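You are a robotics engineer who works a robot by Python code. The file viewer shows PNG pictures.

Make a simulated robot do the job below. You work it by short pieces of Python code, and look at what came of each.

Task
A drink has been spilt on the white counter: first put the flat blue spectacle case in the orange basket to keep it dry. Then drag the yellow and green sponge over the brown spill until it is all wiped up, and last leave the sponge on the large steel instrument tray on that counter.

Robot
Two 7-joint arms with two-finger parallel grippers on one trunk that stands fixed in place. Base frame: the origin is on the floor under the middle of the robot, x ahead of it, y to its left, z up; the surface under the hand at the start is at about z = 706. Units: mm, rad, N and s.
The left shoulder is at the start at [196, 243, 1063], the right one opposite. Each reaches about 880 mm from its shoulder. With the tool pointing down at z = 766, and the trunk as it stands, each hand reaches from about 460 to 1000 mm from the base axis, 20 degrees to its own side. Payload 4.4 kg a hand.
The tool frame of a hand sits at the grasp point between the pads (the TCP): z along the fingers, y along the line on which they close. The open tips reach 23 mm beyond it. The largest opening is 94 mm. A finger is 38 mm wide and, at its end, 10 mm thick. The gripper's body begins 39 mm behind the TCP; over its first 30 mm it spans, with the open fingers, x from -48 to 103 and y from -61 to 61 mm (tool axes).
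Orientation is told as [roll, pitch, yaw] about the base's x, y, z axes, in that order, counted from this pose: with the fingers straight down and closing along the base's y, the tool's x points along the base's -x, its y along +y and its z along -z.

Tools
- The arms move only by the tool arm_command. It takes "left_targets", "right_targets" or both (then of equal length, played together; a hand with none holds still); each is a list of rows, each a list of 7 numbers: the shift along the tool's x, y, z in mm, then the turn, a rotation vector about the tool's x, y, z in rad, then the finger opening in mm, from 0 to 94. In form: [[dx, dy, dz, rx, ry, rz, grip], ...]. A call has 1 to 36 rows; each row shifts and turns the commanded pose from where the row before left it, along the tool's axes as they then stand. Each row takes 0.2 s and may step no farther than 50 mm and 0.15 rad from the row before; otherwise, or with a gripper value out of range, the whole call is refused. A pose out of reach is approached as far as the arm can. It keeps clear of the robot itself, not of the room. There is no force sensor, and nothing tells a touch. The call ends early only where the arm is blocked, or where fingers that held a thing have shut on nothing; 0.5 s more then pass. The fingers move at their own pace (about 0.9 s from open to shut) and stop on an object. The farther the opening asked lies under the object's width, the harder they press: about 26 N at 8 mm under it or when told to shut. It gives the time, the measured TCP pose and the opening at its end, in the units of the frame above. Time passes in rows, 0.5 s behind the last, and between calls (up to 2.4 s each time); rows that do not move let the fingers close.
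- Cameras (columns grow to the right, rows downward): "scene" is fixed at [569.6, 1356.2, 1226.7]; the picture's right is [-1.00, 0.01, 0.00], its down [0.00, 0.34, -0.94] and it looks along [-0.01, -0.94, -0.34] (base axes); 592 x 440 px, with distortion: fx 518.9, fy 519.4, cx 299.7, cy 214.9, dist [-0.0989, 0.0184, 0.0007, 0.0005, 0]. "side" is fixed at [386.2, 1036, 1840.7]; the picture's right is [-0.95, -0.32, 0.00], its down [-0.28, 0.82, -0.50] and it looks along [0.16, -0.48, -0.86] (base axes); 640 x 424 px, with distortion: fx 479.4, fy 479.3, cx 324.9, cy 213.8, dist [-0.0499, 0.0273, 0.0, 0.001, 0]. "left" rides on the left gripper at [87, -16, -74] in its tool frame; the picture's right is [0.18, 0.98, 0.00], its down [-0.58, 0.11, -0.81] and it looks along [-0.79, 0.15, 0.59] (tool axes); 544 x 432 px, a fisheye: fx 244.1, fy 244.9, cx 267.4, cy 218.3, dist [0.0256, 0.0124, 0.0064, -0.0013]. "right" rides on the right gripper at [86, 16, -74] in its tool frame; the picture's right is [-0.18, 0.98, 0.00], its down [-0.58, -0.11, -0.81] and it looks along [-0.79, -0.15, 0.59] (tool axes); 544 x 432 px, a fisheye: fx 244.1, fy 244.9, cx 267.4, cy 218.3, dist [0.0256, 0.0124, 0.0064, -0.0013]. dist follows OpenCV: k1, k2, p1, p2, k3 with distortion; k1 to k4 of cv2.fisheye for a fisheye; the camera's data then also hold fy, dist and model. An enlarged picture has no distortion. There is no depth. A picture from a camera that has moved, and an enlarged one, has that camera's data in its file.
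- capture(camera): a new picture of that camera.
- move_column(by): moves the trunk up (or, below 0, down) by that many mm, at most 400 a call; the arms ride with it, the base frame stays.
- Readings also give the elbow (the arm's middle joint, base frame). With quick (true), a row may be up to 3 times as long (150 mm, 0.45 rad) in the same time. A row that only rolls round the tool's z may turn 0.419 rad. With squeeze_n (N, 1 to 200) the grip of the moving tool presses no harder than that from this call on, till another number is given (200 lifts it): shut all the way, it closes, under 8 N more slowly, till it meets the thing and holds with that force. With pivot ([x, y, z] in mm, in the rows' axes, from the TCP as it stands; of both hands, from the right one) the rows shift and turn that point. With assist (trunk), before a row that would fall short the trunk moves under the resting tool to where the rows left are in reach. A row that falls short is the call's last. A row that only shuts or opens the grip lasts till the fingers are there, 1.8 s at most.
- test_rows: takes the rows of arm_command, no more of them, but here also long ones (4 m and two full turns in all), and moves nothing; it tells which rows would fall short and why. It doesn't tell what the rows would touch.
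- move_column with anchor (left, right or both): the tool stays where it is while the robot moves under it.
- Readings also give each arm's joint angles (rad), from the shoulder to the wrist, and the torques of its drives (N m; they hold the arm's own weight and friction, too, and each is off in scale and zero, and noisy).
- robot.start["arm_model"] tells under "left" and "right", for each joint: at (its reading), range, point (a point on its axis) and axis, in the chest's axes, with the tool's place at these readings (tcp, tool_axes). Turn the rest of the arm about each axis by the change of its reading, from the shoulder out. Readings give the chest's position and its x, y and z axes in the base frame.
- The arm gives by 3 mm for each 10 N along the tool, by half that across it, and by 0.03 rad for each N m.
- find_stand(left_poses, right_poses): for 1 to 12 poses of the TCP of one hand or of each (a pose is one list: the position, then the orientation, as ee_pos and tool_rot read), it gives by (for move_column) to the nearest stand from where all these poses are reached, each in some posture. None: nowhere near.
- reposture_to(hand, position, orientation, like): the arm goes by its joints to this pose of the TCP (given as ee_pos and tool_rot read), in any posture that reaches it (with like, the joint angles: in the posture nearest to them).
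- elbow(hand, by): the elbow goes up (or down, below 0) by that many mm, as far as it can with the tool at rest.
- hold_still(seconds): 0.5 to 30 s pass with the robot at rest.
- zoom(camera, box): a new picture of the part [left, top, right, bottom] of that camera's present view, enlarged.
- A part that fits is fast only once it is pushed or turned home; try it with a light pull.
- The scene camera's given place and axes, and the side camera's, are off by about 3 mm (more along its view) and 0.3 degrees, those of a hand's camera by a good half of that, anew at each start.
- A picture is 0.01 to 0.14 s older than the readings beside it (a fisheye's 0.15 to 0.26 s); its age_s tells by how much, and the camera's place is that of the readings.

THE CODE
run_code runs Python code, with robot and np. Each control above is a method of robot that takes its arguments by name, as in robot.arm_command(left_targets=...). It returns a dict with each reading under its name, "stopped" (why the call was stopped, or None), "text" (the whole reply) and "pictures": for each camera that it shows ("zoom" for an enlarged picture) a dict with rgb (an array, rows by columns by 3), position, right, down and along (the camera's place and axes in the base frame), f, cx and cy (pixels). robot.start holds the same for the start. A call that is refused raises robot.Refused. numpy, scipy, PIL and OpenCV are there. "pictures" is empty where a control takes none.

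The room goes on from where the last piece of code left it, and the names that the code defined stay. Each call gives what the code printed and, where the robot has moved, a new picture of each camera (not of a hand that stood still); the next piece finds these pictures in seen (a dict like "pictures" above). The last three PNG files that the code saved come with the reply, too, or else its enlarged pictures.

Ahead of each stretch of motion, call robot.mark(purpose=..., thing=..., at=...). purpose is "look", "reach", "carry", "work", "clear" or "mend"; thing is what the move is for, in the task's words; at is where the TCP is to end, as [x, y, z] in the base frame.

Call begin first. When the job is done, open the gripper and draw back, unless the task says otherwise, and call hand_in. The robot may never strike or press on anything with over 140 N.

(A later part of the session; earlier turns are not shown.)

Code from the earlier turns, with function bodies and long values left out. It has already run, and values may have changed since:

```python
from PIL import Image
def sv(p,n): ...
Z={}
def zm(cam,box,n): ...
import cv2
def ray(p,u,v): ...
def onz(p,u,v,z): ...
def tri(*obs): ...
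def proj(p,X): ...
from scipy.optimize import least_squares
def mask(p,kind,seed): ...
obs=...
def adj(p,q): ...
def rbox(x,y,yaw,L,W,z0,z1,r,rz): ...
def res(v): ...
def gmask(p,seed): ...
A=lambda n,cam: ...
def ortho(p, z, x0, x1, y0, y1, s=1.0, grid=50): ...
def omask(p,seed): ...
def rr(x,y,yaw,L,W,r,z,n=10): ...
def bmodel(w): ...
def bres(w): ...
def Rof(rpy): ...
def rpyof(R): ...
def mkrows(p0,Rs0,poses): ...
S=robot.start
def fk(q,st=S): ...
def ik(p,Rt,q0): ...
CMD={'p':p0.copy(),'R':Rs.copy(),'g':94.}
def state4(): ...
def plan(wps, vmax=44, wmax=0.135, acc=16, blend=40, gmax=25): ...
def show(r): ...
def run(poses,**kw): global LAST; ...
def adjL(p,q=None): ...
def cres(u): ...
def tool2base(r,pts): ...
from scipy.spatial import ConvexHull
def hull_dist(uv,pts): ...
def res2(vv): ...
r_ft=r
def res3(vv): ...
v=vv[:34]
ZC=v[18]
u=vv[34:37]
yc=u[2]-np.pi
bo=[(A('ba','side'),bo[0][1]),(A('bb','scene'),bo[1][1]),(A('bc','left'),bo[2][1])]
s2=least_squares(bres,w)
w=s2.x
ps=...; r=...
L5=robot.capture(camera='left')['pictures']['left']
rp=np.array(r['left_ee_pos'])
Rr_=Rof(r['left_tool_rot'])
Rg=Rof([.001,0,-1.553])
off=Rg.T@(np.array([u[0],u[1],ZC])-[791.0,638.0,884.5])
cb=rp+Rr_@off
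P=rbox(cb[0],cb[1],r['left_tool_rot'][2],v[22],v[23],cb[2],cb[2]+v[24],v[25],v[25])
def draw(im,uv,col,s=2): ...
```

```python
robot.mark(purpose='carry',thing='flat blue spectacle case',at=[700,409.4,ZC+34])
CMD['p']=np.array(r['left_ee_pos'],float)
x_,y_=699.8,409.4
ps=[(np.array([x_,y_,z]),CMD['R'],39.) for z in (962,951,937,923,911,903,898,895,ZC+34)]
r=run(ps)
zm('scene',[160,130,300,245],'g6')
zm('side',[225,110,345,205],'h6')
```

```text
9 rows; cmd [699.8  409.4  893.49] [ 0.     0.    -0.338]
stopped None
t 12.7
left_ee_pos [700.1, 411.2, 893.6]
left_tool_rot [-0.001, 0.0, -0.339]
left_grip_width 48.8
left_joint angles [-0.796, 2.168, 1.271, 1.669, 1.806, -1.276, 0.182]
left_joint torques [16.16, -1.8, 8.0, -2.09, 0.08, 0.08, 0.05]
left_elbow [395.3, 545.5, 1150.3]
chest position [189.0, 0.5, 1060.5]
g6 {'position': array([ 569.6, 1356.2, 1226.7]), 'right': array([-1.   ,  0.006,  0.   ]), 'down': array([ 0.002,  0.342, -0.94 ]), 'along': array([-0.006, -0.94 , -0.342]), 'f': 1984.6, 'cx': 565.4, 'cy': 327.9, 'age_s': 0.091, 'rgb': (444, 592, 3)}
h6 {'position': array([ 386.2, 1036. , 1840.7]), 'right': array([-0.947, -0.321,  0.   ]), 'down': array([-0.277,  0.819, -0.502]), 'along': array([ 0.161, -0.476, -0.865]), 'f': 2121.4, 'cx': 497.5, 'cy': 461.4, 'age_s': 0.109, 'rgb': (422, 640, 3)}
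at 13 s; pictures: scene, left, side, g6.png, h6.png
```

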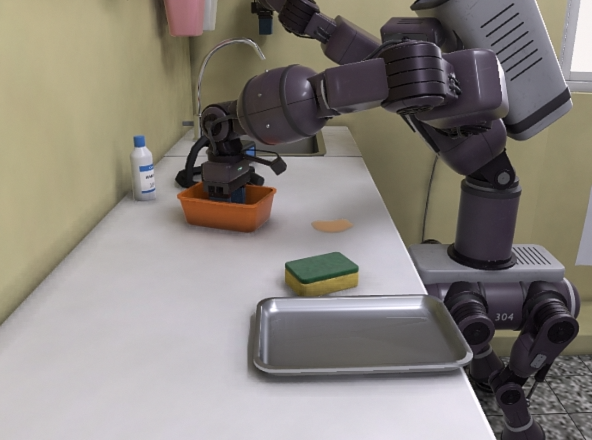

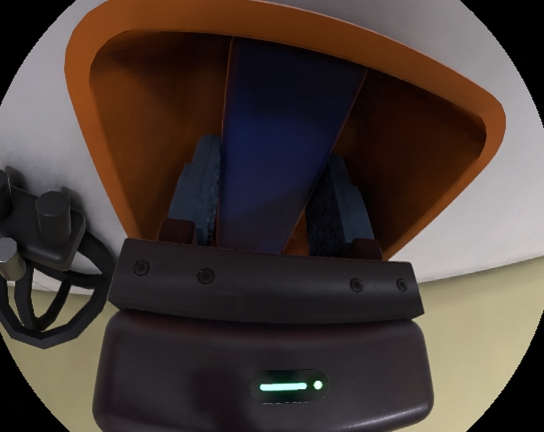

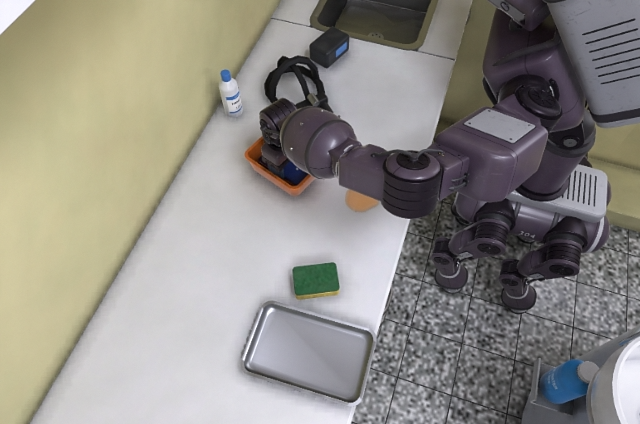

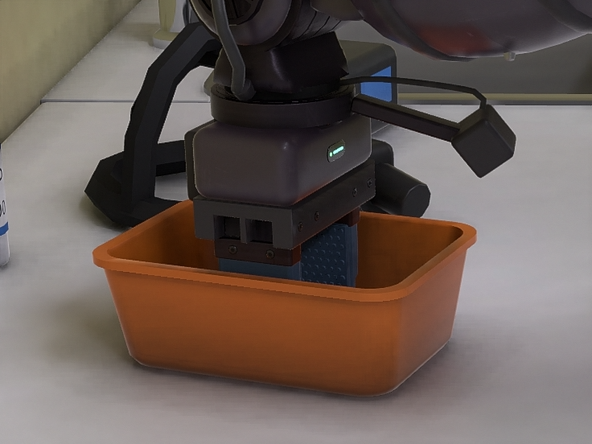

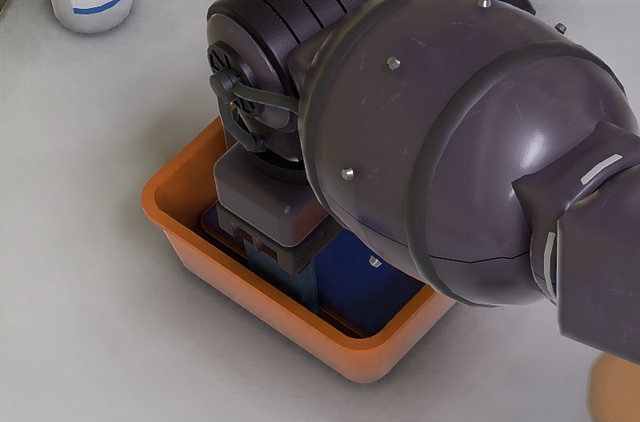

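```python
robot.mark(purpose='carry',thing='flat blue spectacle case',at=[x_,y_,ZC+30])
r=run([(np.array([x_,y_,z]),CMD['R'],39.) for z in (ZC+32,ZC+30)])
robot.mark(purpose='clear',thing='flat blue spectacle case',at=[x_,y_,965])
r=run([(CMD['p'],CMD['R'],59.)]+[(np.array([x_,y_,z]),CMD['R'],59.) for z in (894,906,926,948,965)])
zm('scene',[160,130,300,245],'g7')
zm('side',[225,110,345,205],'h7')
```

```text
2 rows; cmd [699.8  409.4  889.49] [ 0.     0.    -0.338]
stopped None
t 13.3
left_ee_pos [699.2, 409.5, 892.6]
left_tool_rot [0.0, -0.002, -0.342]
left_grip_width 48.8
left_joint angles [-0.798, 2.171, 1.267, 1.669, 1.805, -1.271, 0.182]
left_joint torques [13.63, -1.66, 6.77, -2.2, 0.0, 0.16, 0.05]
left_elbow [395.4, 549.9, 1150.4]
chest position [188.6, 0.3, 1060.7]
6 rows; cmd [699.8 409.4 965. ] [ 0.     0.    -0.338]
stopped None
t 15.5
left_ee_pos [701.6, 410.0, 965.7]
left_tool_rot [-0.001, -0.003, -0.338]
left_grip_width 58.8
left_joint angles [-0.66, 2.147, 1.302, 1.649, 1.852, -1.442, 0.171]
left_joint torques [14.96, 0.01, 8.23, -2.55, 0.01, 0.05, 0.02]
left_elbow [386.5, 550.8, 1165.2]
chest position [189.1, 0.6, 1060.4]
g7 {'position': array([ 569.6, 1356.2, 1226.7]), 'right': array([-1.   ,  0.006,  0.   ]), 'down': array([ 0.002,  0.342, -0.94 ]), 'along': array([-0.006, -0.94 , -0.342]), 'f': 1984.6, 'cx': 565.4, 'cy': 327.9, 'age_s': 0.105, 'rgb': (444, 592, 3)}
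h7 {'position': array([ 386.2, 1036. , 1840.7]), 'right': array([-0.947, -0.321,  0.   ]), 'down': array([-0.277,  0.819, -0.502]), 'along': array([ 0.161, -0.476, -0.865]), 'f': 2121.4, 'cx': 497.5, 'cy': 461.4, 'age_s': 0.056, 'rgb': (422, 640, 3)}
at 15 s; pictures: scene, left, side, g7.png, h7.png
```

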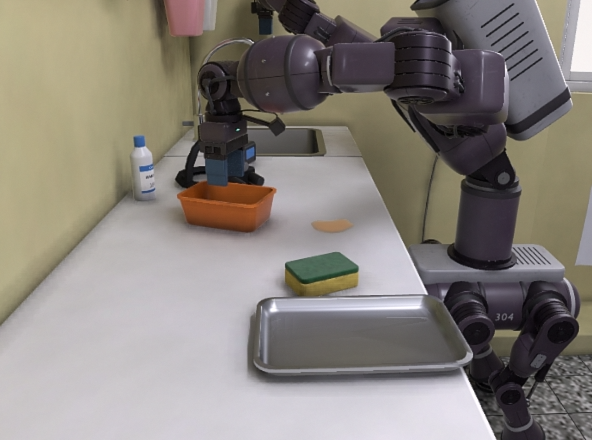

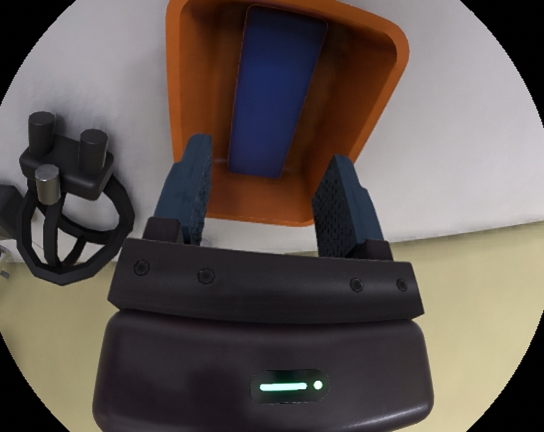

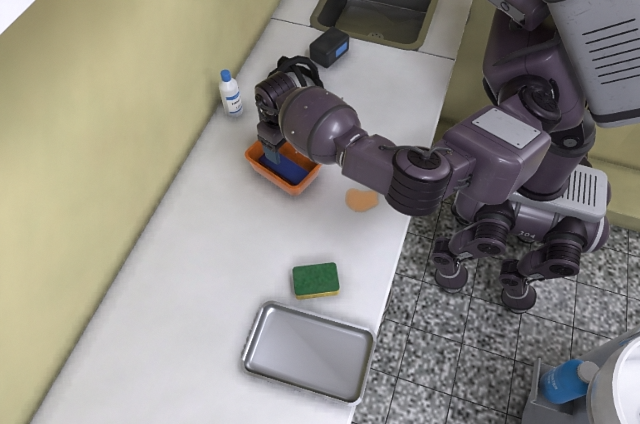

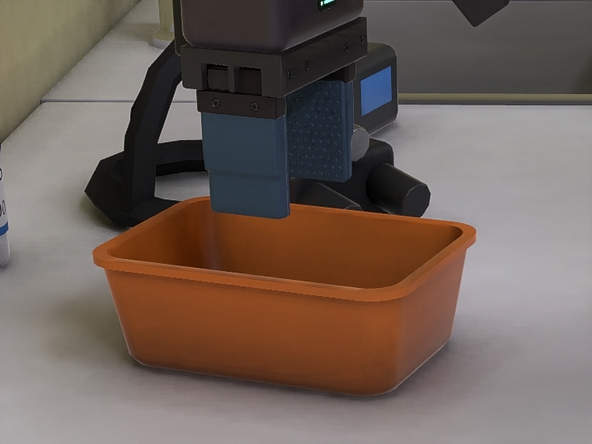

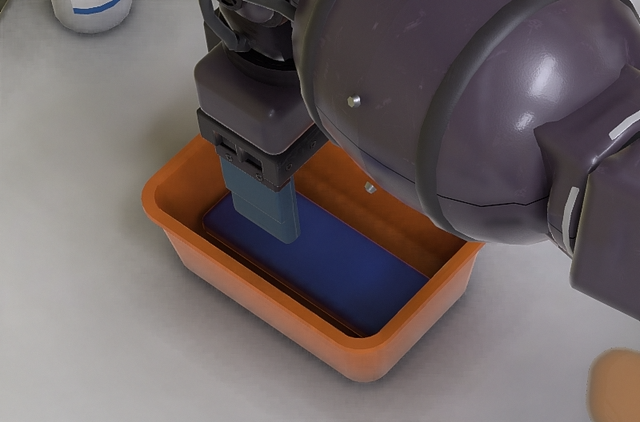

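```python
sx,sy,syaw=v[26:29]
ps=plan([[sx+8,sy-12,958,syaw-.03,84],[sx,sy,932,syaw,84]],blend=40)
t_=robot.test_rows(left_targets=mkrows(CMD['p'],CMD['R'],ps))['text'];print(t_)
if t_.startswith('every'):
    robot.mark(purpose='reach',thing='yellow and green sponge',at=[sx,sy,ZC+33])
    r=run(ps)
    zm('scene',[265,200,385,310],'s1')
    zm('left',[150,0,390,200],'s2')
    im=cv2.resize(Z['s2']['rgb'],None,fx=2,fy=2)
    draw(im,proj(adjL(Z['s2']),rr(sx,sy,syaw,v[29],v[30],v[32],ZC+v[31]-1)),(255,0,0))
    Image.fromarray(im).save('m.png')
```

```text
every row is in reach
10 rows; cmd [531.074 666.193 932.   ] [0.    0.    0.455]
stopped None
t 18.0
left_ee_pos [531.8, 666.0, 929.9]
left_tool_rot [-0.001, -0.002, 0.453]
left_grip_width 83.4
left_joint angles [-0.756, 1.587, 1.262, 1.627, 1.752, -1.45, 0.389]
left_joint torques [1.52, 1.79, 8.44, -1.7, -0.01, -0.09, 0.04]
left_elbow [190.4, 614.4, 1129.4]
chest position [188.9, 0.6, 1060.5]
s1 {'position': array([ 569.6, 1356.2, 1226.7]), 'right': array([-1.   ,  0.006,  0.   ]), 'down': array([ 0.002,  0.342, -0.94 ]), 'along': array([-0.006, -0.94 , -0.342]), 'f': 2085.5, 'cx': 193.5, 'cy': 60.0, 'age_s': 0.069, 'rgb': (444, 592, 3)}
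s2 {'position': array([ 460.8,  612.7, 1005.7]), 'right': array([-0.597,  0.802,  0.002]), 'down': array([0.475, 0.351, 0.807]), 'along': array([ 0.647,  0.483, -0.591]), 'f': 379.0, 'cx': 264.7, 'cy': 533.7, 'age_s': 0.169, 'rgb': (544, 544, 3)}
at 18 s; pictures: scene, left, side, s1.png, s2.png, m.png
```

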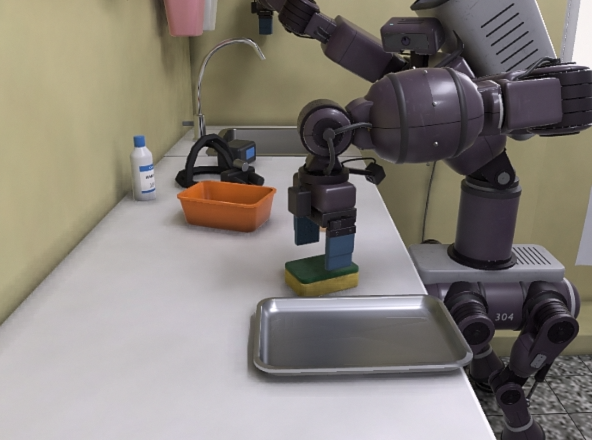

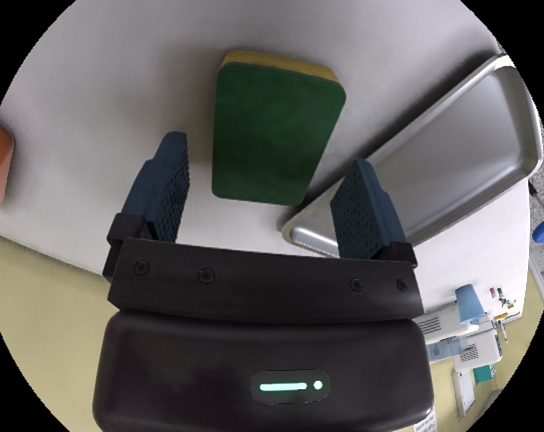

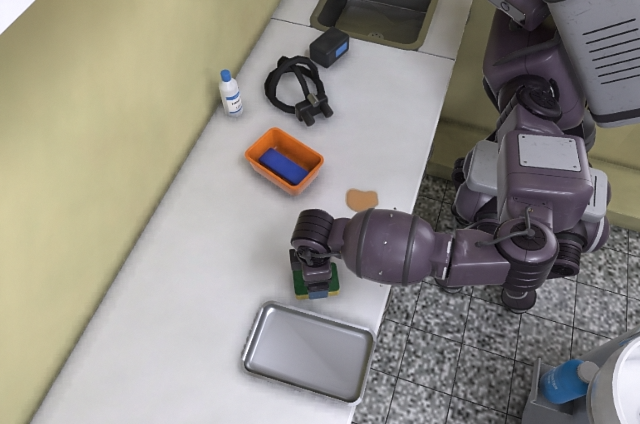

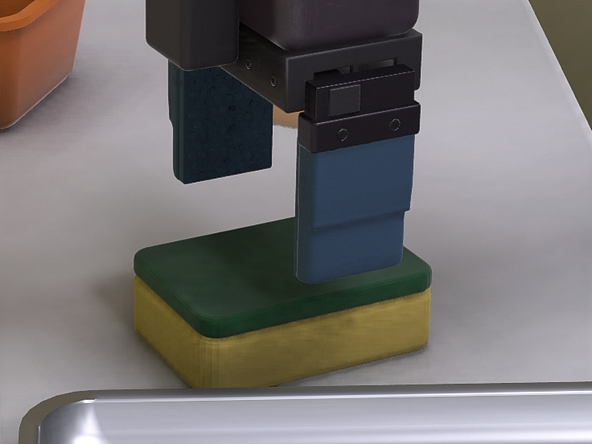

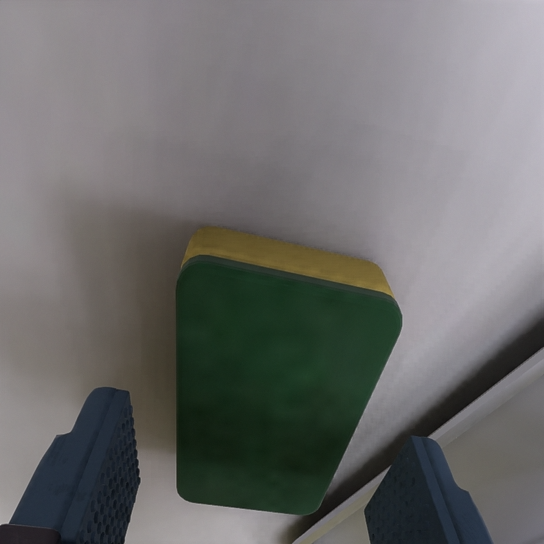

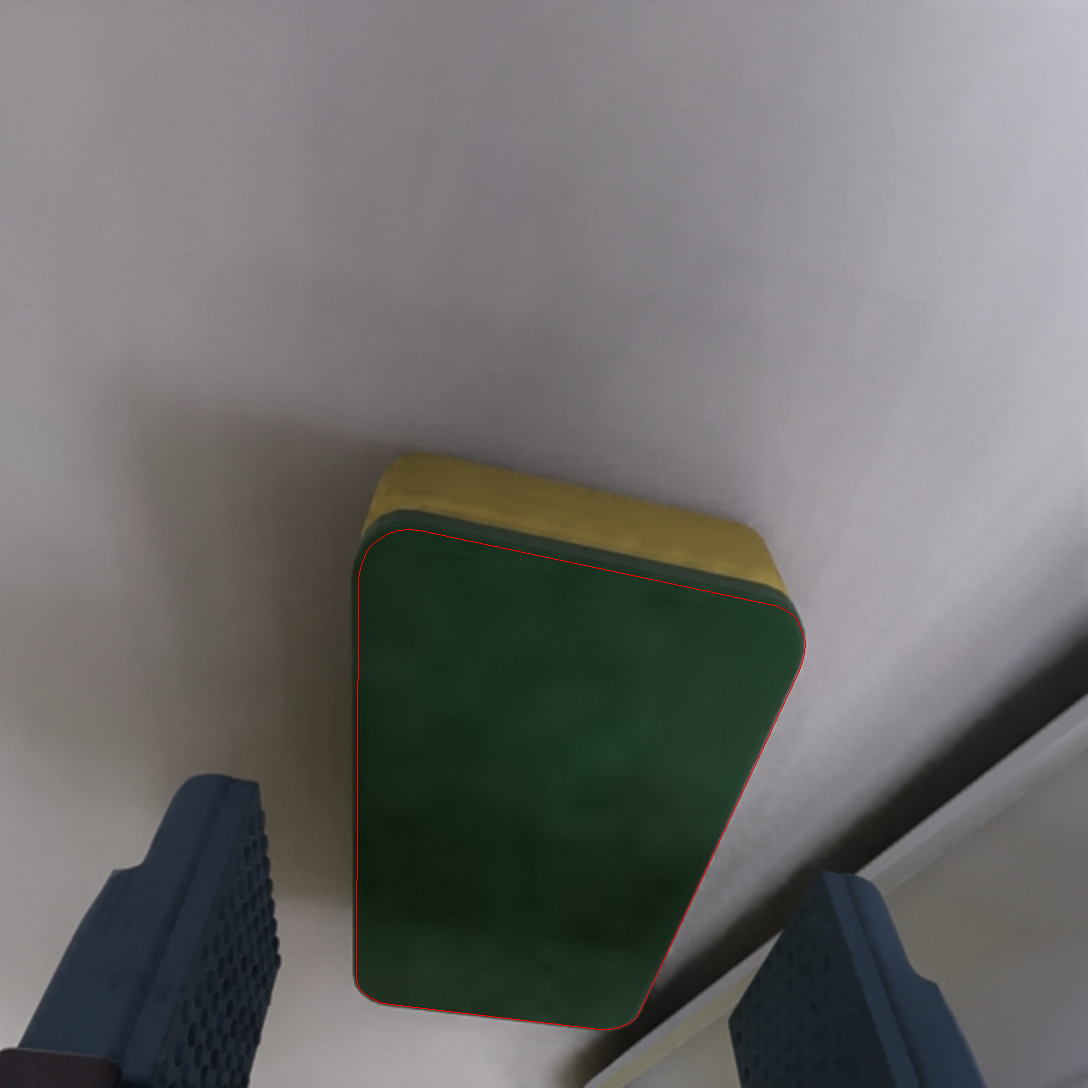

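```python
p=adjL(Z['s2'])
for uv in[(300,536),(380,478),(470,403),(543,347)]: print('tray edge',onz(p,*uv,ZC+18))
pj=A('j','left');SP=np.array([onz(pj,*uv,ZC+.5) for uv in obs['spill'][2][2][::5]])
print('spill',SP.min(0),SP.max(0),SP.mean(0))
for a_ in (-.6,-.45,-.3,-.15,0,.15,.3,.455,.7,1.,1.3,1.57,1.9):
    ex=np.array([np.cos(a_),np.sin(a_)]);ey=np.array([-ex[1],ex[0]]);print(a_,np.ptp(SP[:,:2]@ex).round(1),np.ptp(SP[:,:2]@ey).round(1))
CMD['p']=np.array(r['left_ee_pos'],float);CMD['p'][2]+=1
robot.mark(purpose='reach',thing='yellow and green sponge',at=[sx,sy,ZC+34])
ps=plan([[sx,sy,ZC+34,syaw,80]],acc=9)
r=run(ps+[(ps[-1][0],ps[-1][1],80.),(ps[-1][0],ps[-1][1],54.)])
zm('scene',[265,200,385,310],'s3')
```

```text
tray edge [589.926 734.177 877.49 ]
tray edge [531.656 733.785 877.49 ]
tray edge [483.92 729.24 877.49]
tray edge [457.14  728.397 877.49 ]
spill [457.309 393.041 859.99 ] [540.064 463.003 859.99 ] [497.209 425.302 859.99 ]
-0.6 75.7 80.2
-0.45 79.1 78.7
-0.3 81.5 76.5
-0.15 82.7 73.5
0 82.8 70.0
0.15 81.7 65.7
0.3 80.4 66.5
0.455 80.3 68.9
0.7 81.9 71.5
1.0 79.9 76.3
1.3 76.0 81.8
1.57 70.0 82.8
1.9 66.9 80.3
7 rows; cmd [531.074 666.193 893.49 ] [0.    0.    0.455]
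stopped None
t 19.9
left_ee_pos [529.5, 668.8, 894.9]
left_tool_rot [0.0, -0.002, 0.453]
left_grip_width 55.5
left_joint angles [-0.754, 1.599, 1.161, 1.63, 1.752, -1.349, 0.384]
left_joint torques [1.66, 1.43, 7.97, -2.11, 0.07, -0.02, 0.03]
left_elbow [194.2, 611.7, 1125.8]
chest position [188.9, 0.5, 1060.5]
s3 {'position': array([ 569.6, 1356.2, 1226.7]), 'right': array([-1.   ,  0.006,  0.   ]), 'down': array([ 0.002,  0.342, -0.94 ]), 'along': array([-0.006, -0.94 , -0.342]), 'f': 2085.5, 'cx': 193.5, 'cy': 60.0, 'age_s': 0.083, 'rgb': (444, 592, 3)}
at 20 s; pictures: scene, left, side, s3.png
```

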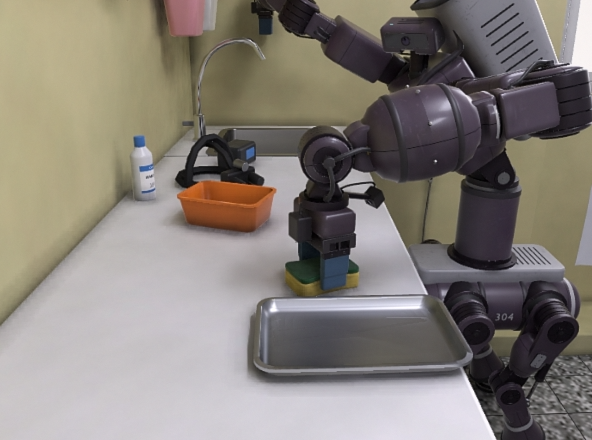

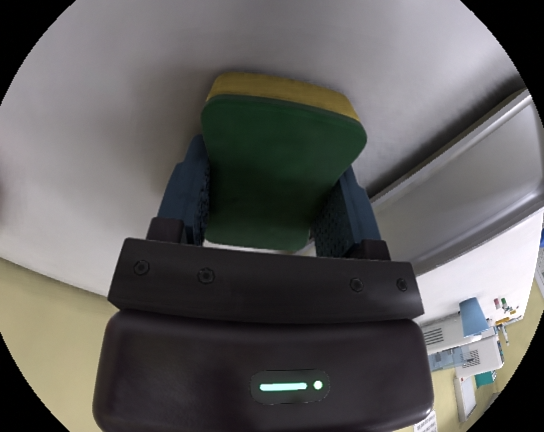

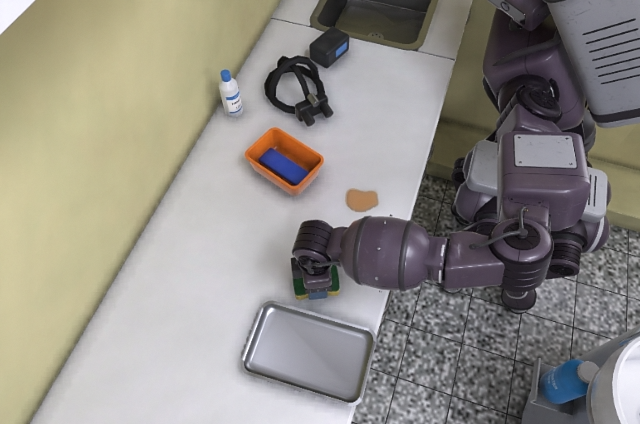

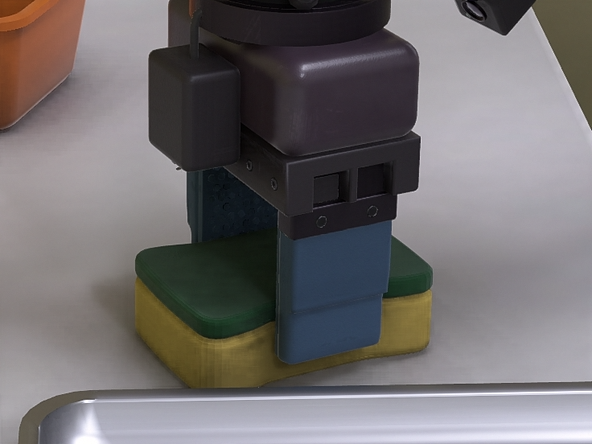

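```python
G=48.
CMD['p']=np.array([530.3,667.5,894.2])
ps=[(CMD['p'].copy(),CMD['R'],G)];CMD['g']=G
ps+=plan([[528,655,918,syaw-.03,G],[499,525,918,0.02,G],[498.5,512,890.5,0,G]],blend=25,acc=12)
t_=robot.test_rows(left_targets=mkrows(CMD['p'],CMD['R'],ps+[(np.array([498.5,340,890.5]),Rof([0,0,0]),G)]))['text'];print(t_)
if t_.startswith('every'):
    robot.mark(purpose='carry',thing='yellow and green sponge',at=[498.5,512,890.5])
    r=run(ps)
    zm('scene',[280,185,400,285],'s4')
    if r['stopped'] is None and r['left_grip_width']>G+.5:
        robot.mark(purpose='work',thing='brown spill',at=[498.5,345,890.5])
        r=run(plan([[498.5,345,890.5,0,G]],vmax=16,acc=8))
        zm('scene',[280,160,400,260],'s5')
        zm('side',[310,140,420,240],'s6')
```

```text
every row is in reach
9 rows; cmd [498.5 512.  890.5] [0. 0. 0.]
stopped stopped in row 5 (left hand): the held thing left the tool; the commanded pose is now the measured one
t 21.8
left_ee_pos [518.1, 608.5, 918.1]
left_tool_rot [0.005, -0.001, 0.28]
left_grip_width 50.7
left_joint angles [-0.768, 1.543, 1.271, 1.841, 1.716, -1.417, 0.387]
left_joint torques [1.8, 0.72, 8.38, -1.9, 0.17, 0.0, 0.02]
left_elbow [173.7, 613.8, 1127.5]
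chest position [189.9, 0.0, 1060.8]
s4 {'position': array([ 569.6, 1356.2, 1226.7]), 'right': array([-1.   ,  0.006,  0.   ]), 'down': array([ 0.002,  0.342, -0.94 ]), 'along': array([-0.006, -0.94 , -0.342]), 'f': 2295.5, 'cx': 116.7, 'cy': 132.5, 'age_s': 0.084, 'rgb': (444, 592, 3)}
at 22 s; pictures: scene, left, side, s4.png
```

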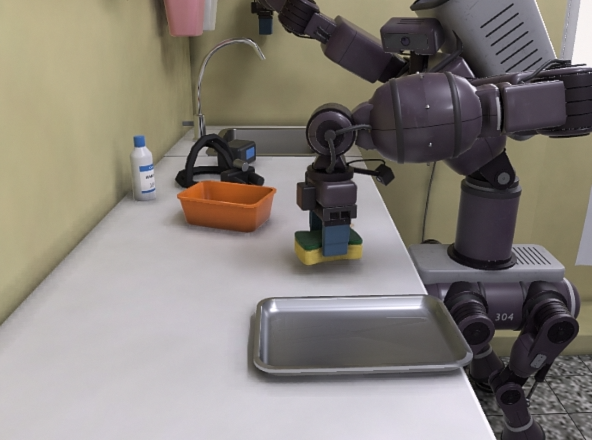

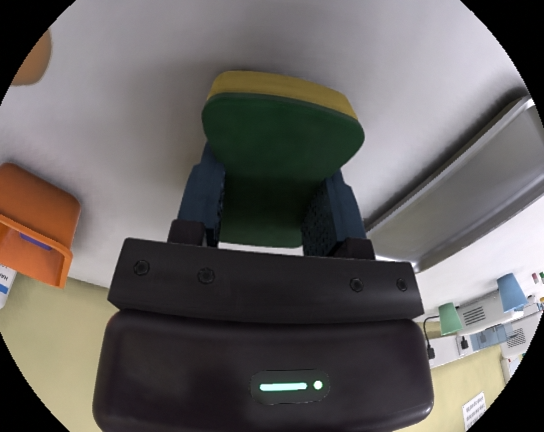

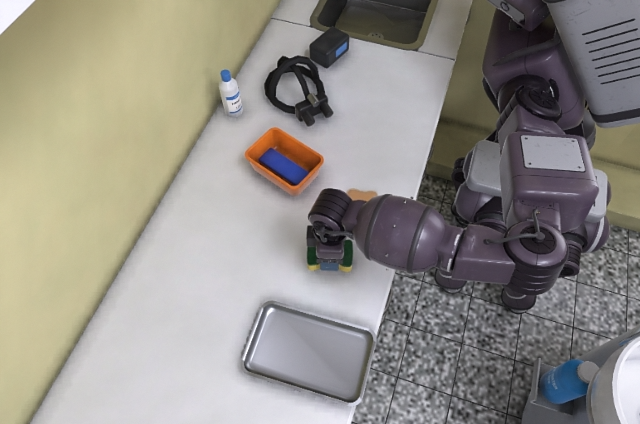

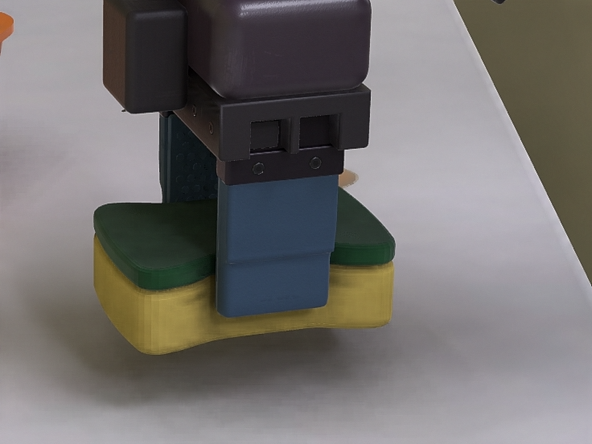

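```python
rc=robot.capture(camera='left');print(rc['text'])
rr_=rc if 'left_ee_pos' in rc else r
CMD.update(p=np.array(rr_['left_ee_pos'],float),R=Rof(rr_['left_tool_rot']),g=G)
ps=plan([[499,522,916,0.01,G],[498.5,512,891,0,G]],blend=25,acc=10)
robot.mark(purpose='carry',thing='yellow and green sponge',at=[498.5,512,891])
r=run(ps)
zm('scene',[280,185,400,285],'s4')
```

```text
taken
7 rows; cmd [498.5 512.  891. ] [0. 0. 0.]
stopped None
t 23.6
left_ee_pos [498.5, 511.4, 891.4]
left_tool_rot [0.002, -0.007, 0.0]
left_grip_width 50.7
left_joint angles [-0.761, 1.543, 1.222, 2.131, 1.646, -1.346, 0.396]
left_joint torques [-0.12, 1.34, 6.11, -0.15, 0.54, 0.34, 0.02]
left_elbow [176.0, 614.7, 1125.2]
chest position [187.9, 0.1, 1062.0]
s4 {'position': array([ 569.6, 1356.2, 1226.7]), 'right': array([-1.   ,  0.006,  0.   ]), 'down': array([ 0.002,  0.342, -0.94 ]), 'along': array([-0.006, -0.94 , -0.342]), 'f': 2295.5, 'cx': 116.7, 'cy': 132.5, 'age_s': 0.062, 'rgb': (444, 592, 3)}
at 24 s; pictures: scene, left, side, s4.png
```

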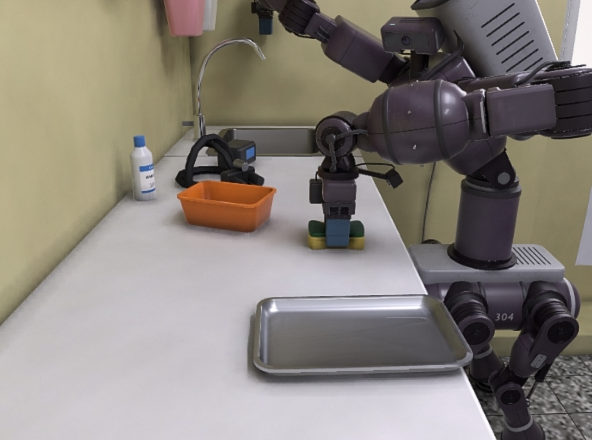

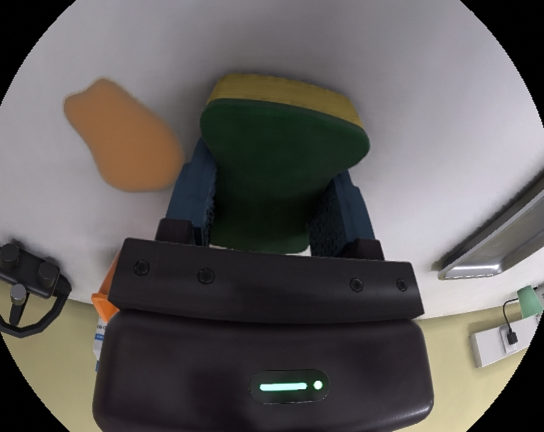

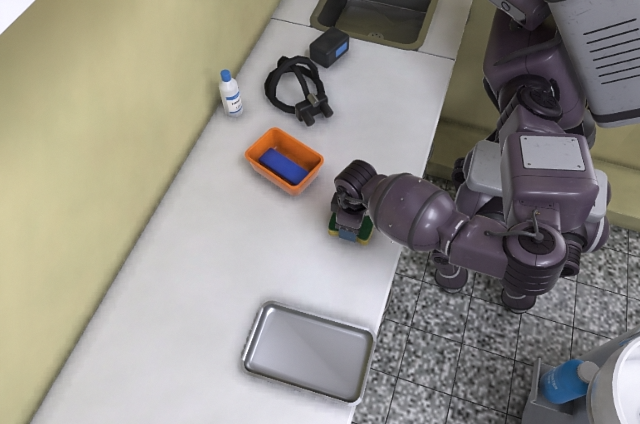

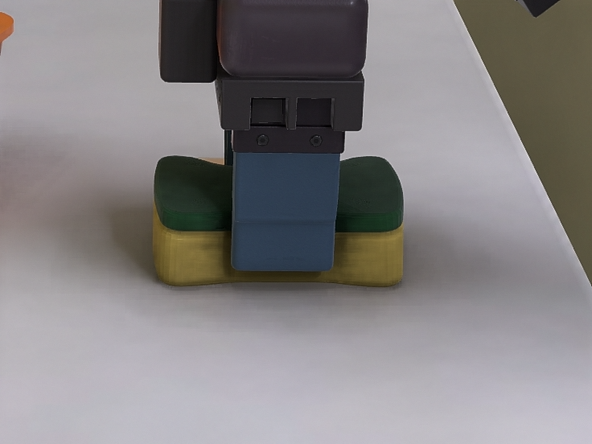

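```python
robot.mark(purpose='work',thing='brown spill',at=[498.5,345,891])
r=run(plan([[498.5,345,891,0,G]],vmax=16,acc=8))
zm('scene',[280,160,400,260],'s5')
zm('left',[330,70,530,270],'s6')
```

```text
13 rows; cmd [498.5 345.  891. ] [0. 0. 0.]
stopped None
t 26.5
left_ee_pos [497.6, 345.4, 891.7]
left_tool_rot [0.002, -0.007, 0.0]
left_grip_width 50.2
left_joint angles [-0.665, 1.826, 1.197, 2.41, 1.618, -1.311, 0.96]
left_joint torques [5.49, 1.33, 5.91, -0.52, 0.51, 0.59, 0.04]
left_elbow [278.1, 601.3, 1142.3]
chest position [188.2, 0.2, 1061.8]
s5 {'position': array([ 569.6, 1356.2, 1226.7]), 'right': array([-1.   ,  0.006,  0.   ]), 'down': array([ 0.002,  0.342, -0.94 ]), 'along': array([-0.006, -0.94 , -0.342]), 'f': 2295.5, 'cx': 116.5, 'cy': 243.7, 'age_s': 0.075, 'rgb': (444, 592, 3)}
s6 {'position': array([411.8, 327.7, 964.6]), 'right': array([-0.184,  0.983, -0.001]), 'down': array([0.576, 0.109, 0.81 ]), 'along': array([ 0.796,  0.149, -0.587]), 'f': 219.7, 'cx': 72.7, 'cy': 470.9, 'age_s': 0.176, 'rgb': (544, 544, 3)}
at 27 s; pictures: scene, left, side, s5.png, s6.png
```

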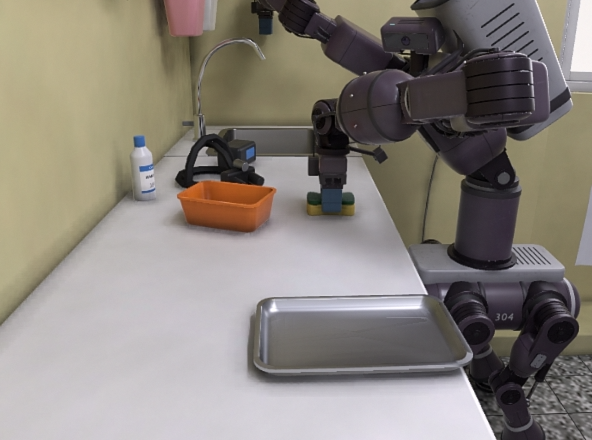

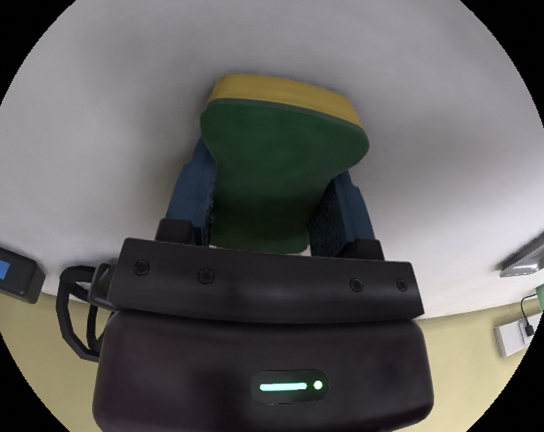

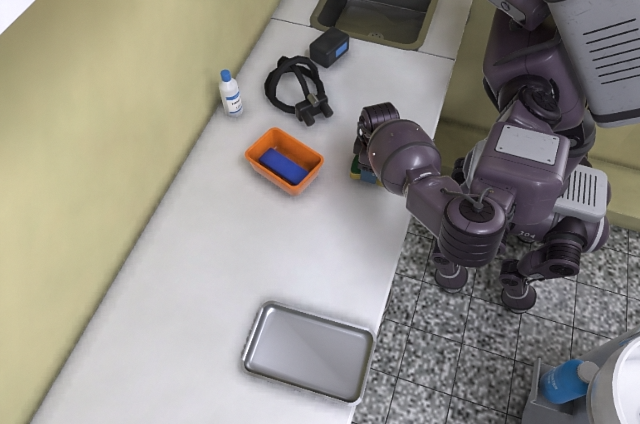

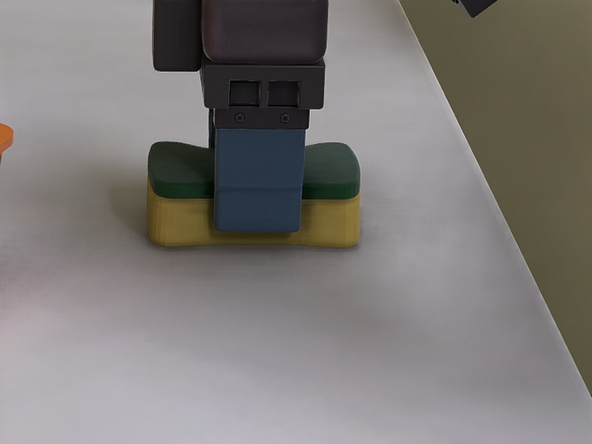

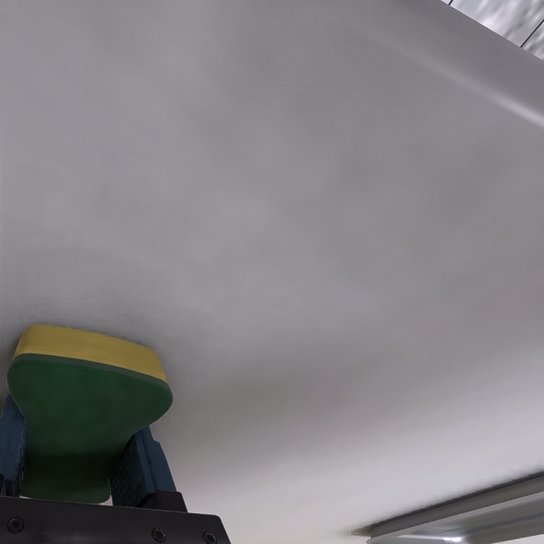

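```python
def enh(im,k=6):
    f_=cv2.GaussianBlur(im.astype(np.float32),(0,0),1);g_=f_.mean(2,keepdims=True);ch=f_-g_;ch-=np.median(ch.reshape(-1,3),axis=0)
    return np.clip(g_+k*ch,0,255).astype(np.uint8)
Lq=robot.capture(camera='left')['pictures']['left']
ims=[ortho(A('s5','scene'),ZC,410,590,280,540,2.5,grid=0),ortho(adjL(Lq),ZC,410,590,280,540,2.5,grid=0)]
out=[]
for im in ims:
    im=enh(im).copy()
    for q_ in SP[::4]: cv2.circle(im,(int((540-q_[1])*2.5),int((590-q_[0])*2.5)),0,(255,0,0))
    out.append(im)
Image.fromarray(np.hstack(out)).save('m.png')
zm('side',[225,285,395,415],'e2')
Image.fromarray(ortho(A('e2','side'),ZC+18,350,650,690,940,2.5,grid=25)).save('o1.png')
```

```text
e2 {'position': array([ 386.2, 1036. , 1840.7]), 'right': array([-0.947, -0.321,  0.   ]), 'down': array([-0.277,  0.819, -0.502]), 'along': array([ 0.161, -0.476, -0.865]), 'f': 1533.4, 'cx': 368.5, 'cy': -228.1, 'age_s': 0.093, 'rgb': (422, 640, 3)}
at 27 s; pictures: m.png, e2.png, o1.png
```

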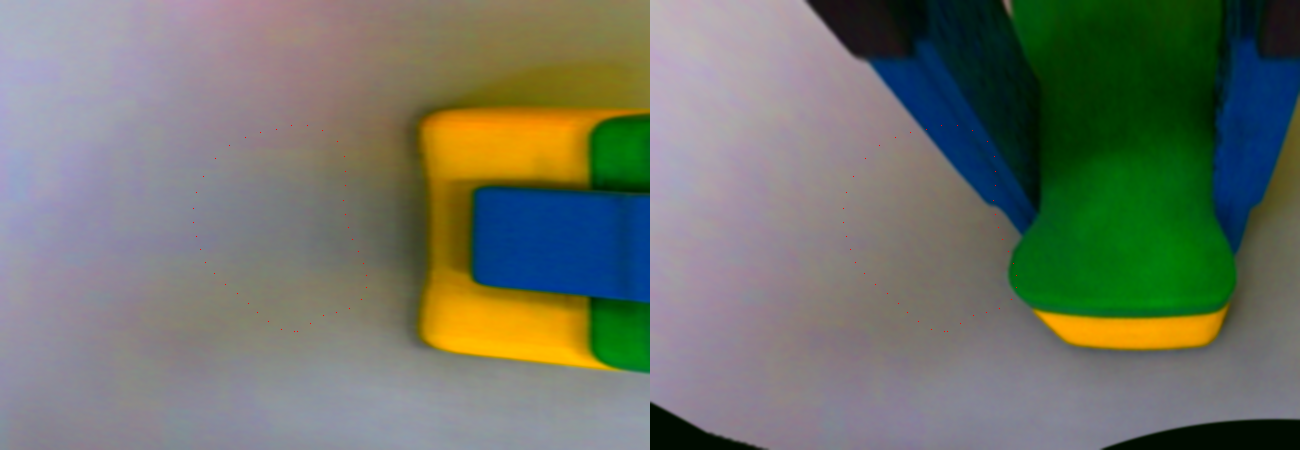

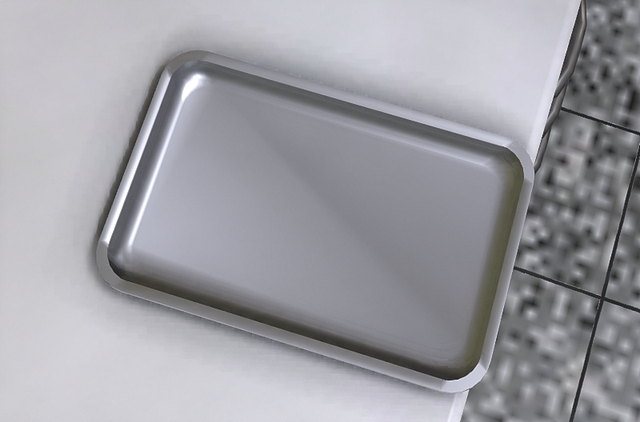

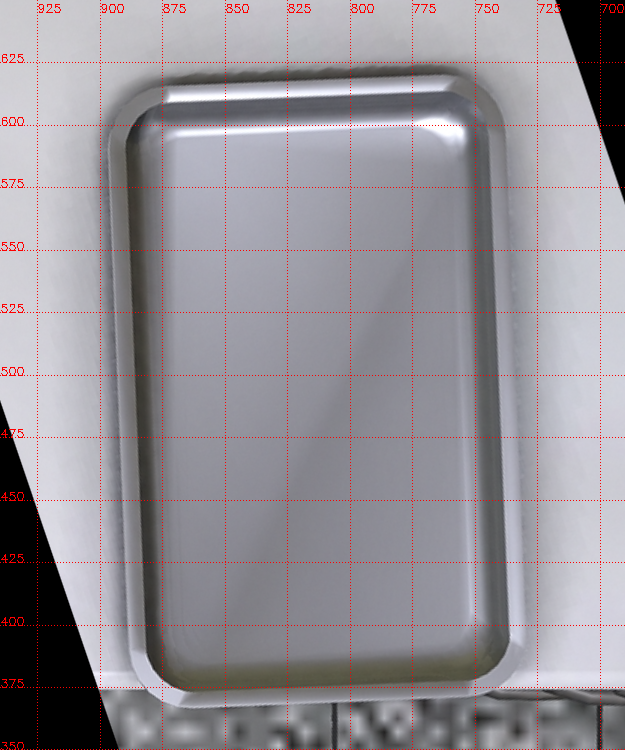

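```python
tx,ty,tyaw=496,813,0.035
ps=plan([[498.5,355,942,0,G],[tx,ty-5,942,tyaw,G],[tx,ty,918,tyaw,G]],blend=35,acc=13)
t_=robot.test_rows(left_targets=mkrows(CMD['p'],CMD['R'],ps+[(np.array([tx,ty,895]),Rof([0,0,tyaw]),G)]))['text'];print(t_)
if t_.startswith('every'):
    robot.mark(purpose='carry',thing='yellow and green sponge',at=[tx,ty,896])
    r=run(ps)
    zm('side',[300,130,430,250],'s7')
    zm('left',[0,80,200,280],'s8')
    zm('scene',[290,250,420,370],'s9')
```

```text
every row is in reach
16 rows; cmd [496. 813. 918.] [0.    0.    0.035]
stopped None
t 30.1
left_ee_pos [495.9, 812.4, 916.9]
left_tool_rot [-0.002, 0.0, 0.032]
left_grip_width 50.2
left_joint angles [-0.616, 1.637, 1.03, 1.121, 1.822, -1.445, -0.492]
left_joint torques [0.36, 4.75, 7.39, -2.19, -0.04, 0.11, 0.04]
left_elbow [214.5, 618.0, 1113.7]
chest position [188.6, 0.8, 1060.9]
s7 {'position': array([ 386.2, 1036. , 1840.7]), 'right': array([-0.947, -0.321,  0.   ]), 'down': array([-0.277,  0.819, -0.502]), 'along': array([ 0.161, -0.476, -0.865]), 'f': 1682.2, 'cx': 178.8, 'cy': 295.0, 'age_s': 0.089, 'rgb': (422, 640, 3)}
s8 {'position': array([410.2, 793.6, 991.3]), 'right': array([-0.217,  0.976, -0.002]), 'down': array([0.576, 0.13 , 0.807]), 'along': array([ 0.788,  0.174, -0.59 ]), 'f': 213.2, 'cx': 456.9, 'cy': 456.9, 'age_s': 0.171, 'rgb': (544, 544, 3)}
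s9 {'position': array([ 569.6, 1356.2, 1226.7]), 'right': array([-1.   ,  0.006,  0.   ]), 'down': array([ 0.002,  0.342, -0.94 ]), 'along': array([-0.006, -0.94 , -0.342]), 'f': 1889.1, 'cx': 92.0, 'cy': -127.7, 'age_s': 0.071, 'rgb': (444, 592, 3)}
at 30 s; pictures: scene, left, side, s7.png, s8.png, s9.png
```

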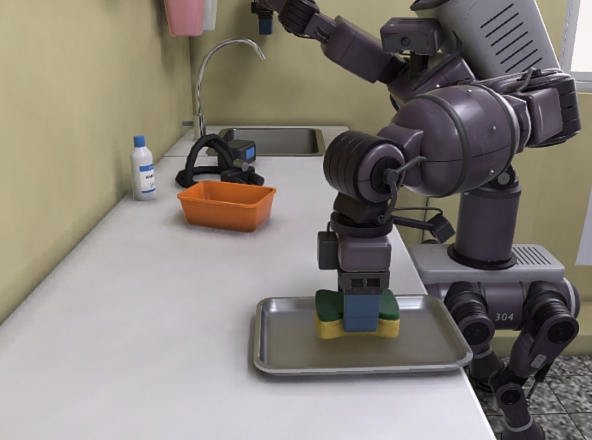

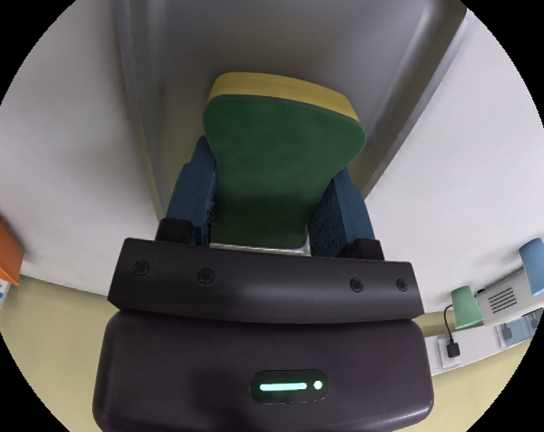

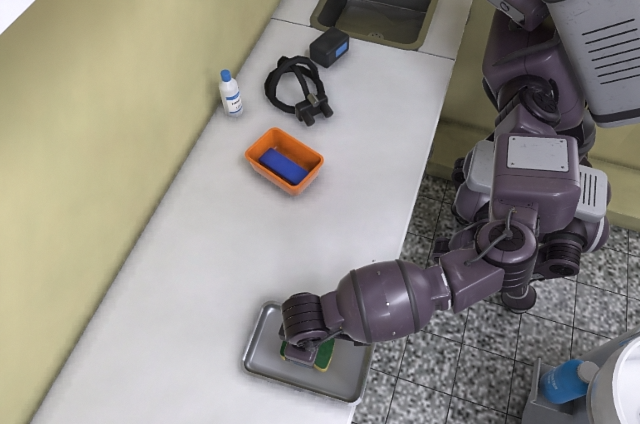

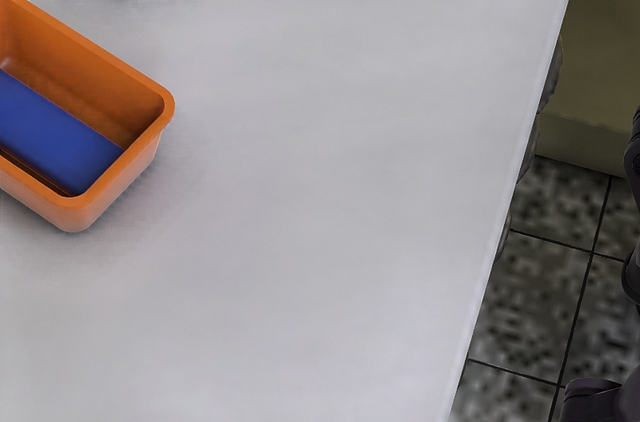

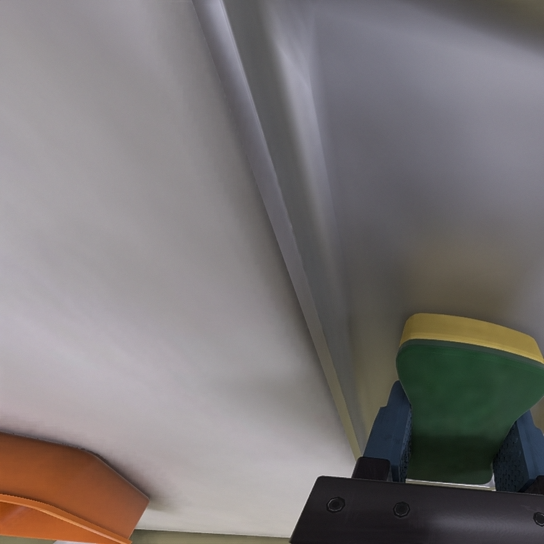

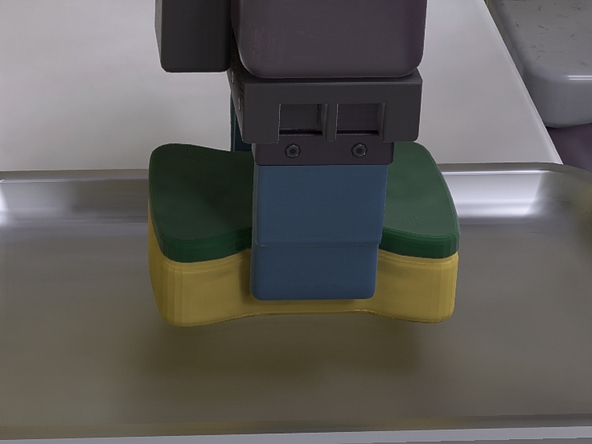

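```python
robot.mark(purpose='carry',thing='yellow and green sponge',at=[tx,ty,896])
r=run(plan([[tx,ty,896,tyaw,G]],acc=6))
robot.mark(purpose='clear',thing='yellow and green sponge',at=[485,785,1030])
ps=[(CMD['p'].copy(),CMD['R'],86.)];CMD['g']=86.
ps+=plan([[tx,ty,965,tyaw,90],[485,785,1030,tyaw,94]],blend=25,acc=12)
r=run(ps)
zm('scene',[240,260,490,400],'f1')
zm('side',[225,110,425,250],'f2')
Image.fromarray(np.hstack([Z['f2']['rgb'],enh(Z['f2']['rgb'])])).save('f2.png')
now=robot.capture(camera='side')['pictures']['side']['rgb']
Image.fromarray(np.hstack([now,cv2.absdiff(now,S['pictures']['side']['rgb'])])).save('m.png')
```

```text
4 rows; cmd [496. 813. 896.] [0.    0.    0.035]
stopped None
t 31.2
left_ee_pos [495.1, 813.8, 897.6]
left_tool_rot [-0.001, -0.002, 0.032]
left_grip_width 50.4
left_joint angles [-0.651, 1.655, 0.977, 1.122, 1.876, -1.372, -0.501]
left_joint torques [0.24, 4.39, 5.99, -2.03, 0.1, 0.05, 0.05]
left_elbow [217.0, 615.3, 1115.7]
chest position [188.7, 0.4, 1060.4]
8 rows; cmd [ 485.  785. 1030.] [0.    0.    0.035]
stopped None
t 33.7
left_ee_pos [485.1, 783.1, 1029.1]
left_tool_rot [0.002, -0.002, 0.033]
left_grip_width 91.4
left_joint angles [-0.675, 1.571, 1.438, 1.227, 1.679, -1.751, -0.398]
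left_joint torques [0.05, 3.38, 7.87, -1.24, 0.05, -0.15, -0.03]
left_elbow [188.2, 613.3, 1122.0]
chest position [189.1, 0.4, 1059.9]
f1 {'position': array([ 569.6, 1356.2, 1226.7]), 'right': array([-1.   ,  0.006,  0.   ]), 'down': array([ 0.002,  0.342, -0.94 ]), 'along': array([-0.006, -0.94 , -0.342]), 'f': 1201.5, 'cx': 140.1, 'cy': -49.9, 'age_s': 0.067, 'rgb': (444, 592, 3)}
f2 {'position': array([ 386.2, 1036. , 1840.7]), 'right': array([-0.947, -0.321,  0.   ]), 'down': array([-0.277,  0.819, -0.502]), 'along': array([ 0.161, -0.476, -0.865]), 'f': 1439.8, 'cx': 319.7, 'cy': 313.1, 'age_s': 0.085, 'rgb': (422, 640, 3)}
at 34 s; pictures: scene, left, side, f1.png, f2.png, m.png
```

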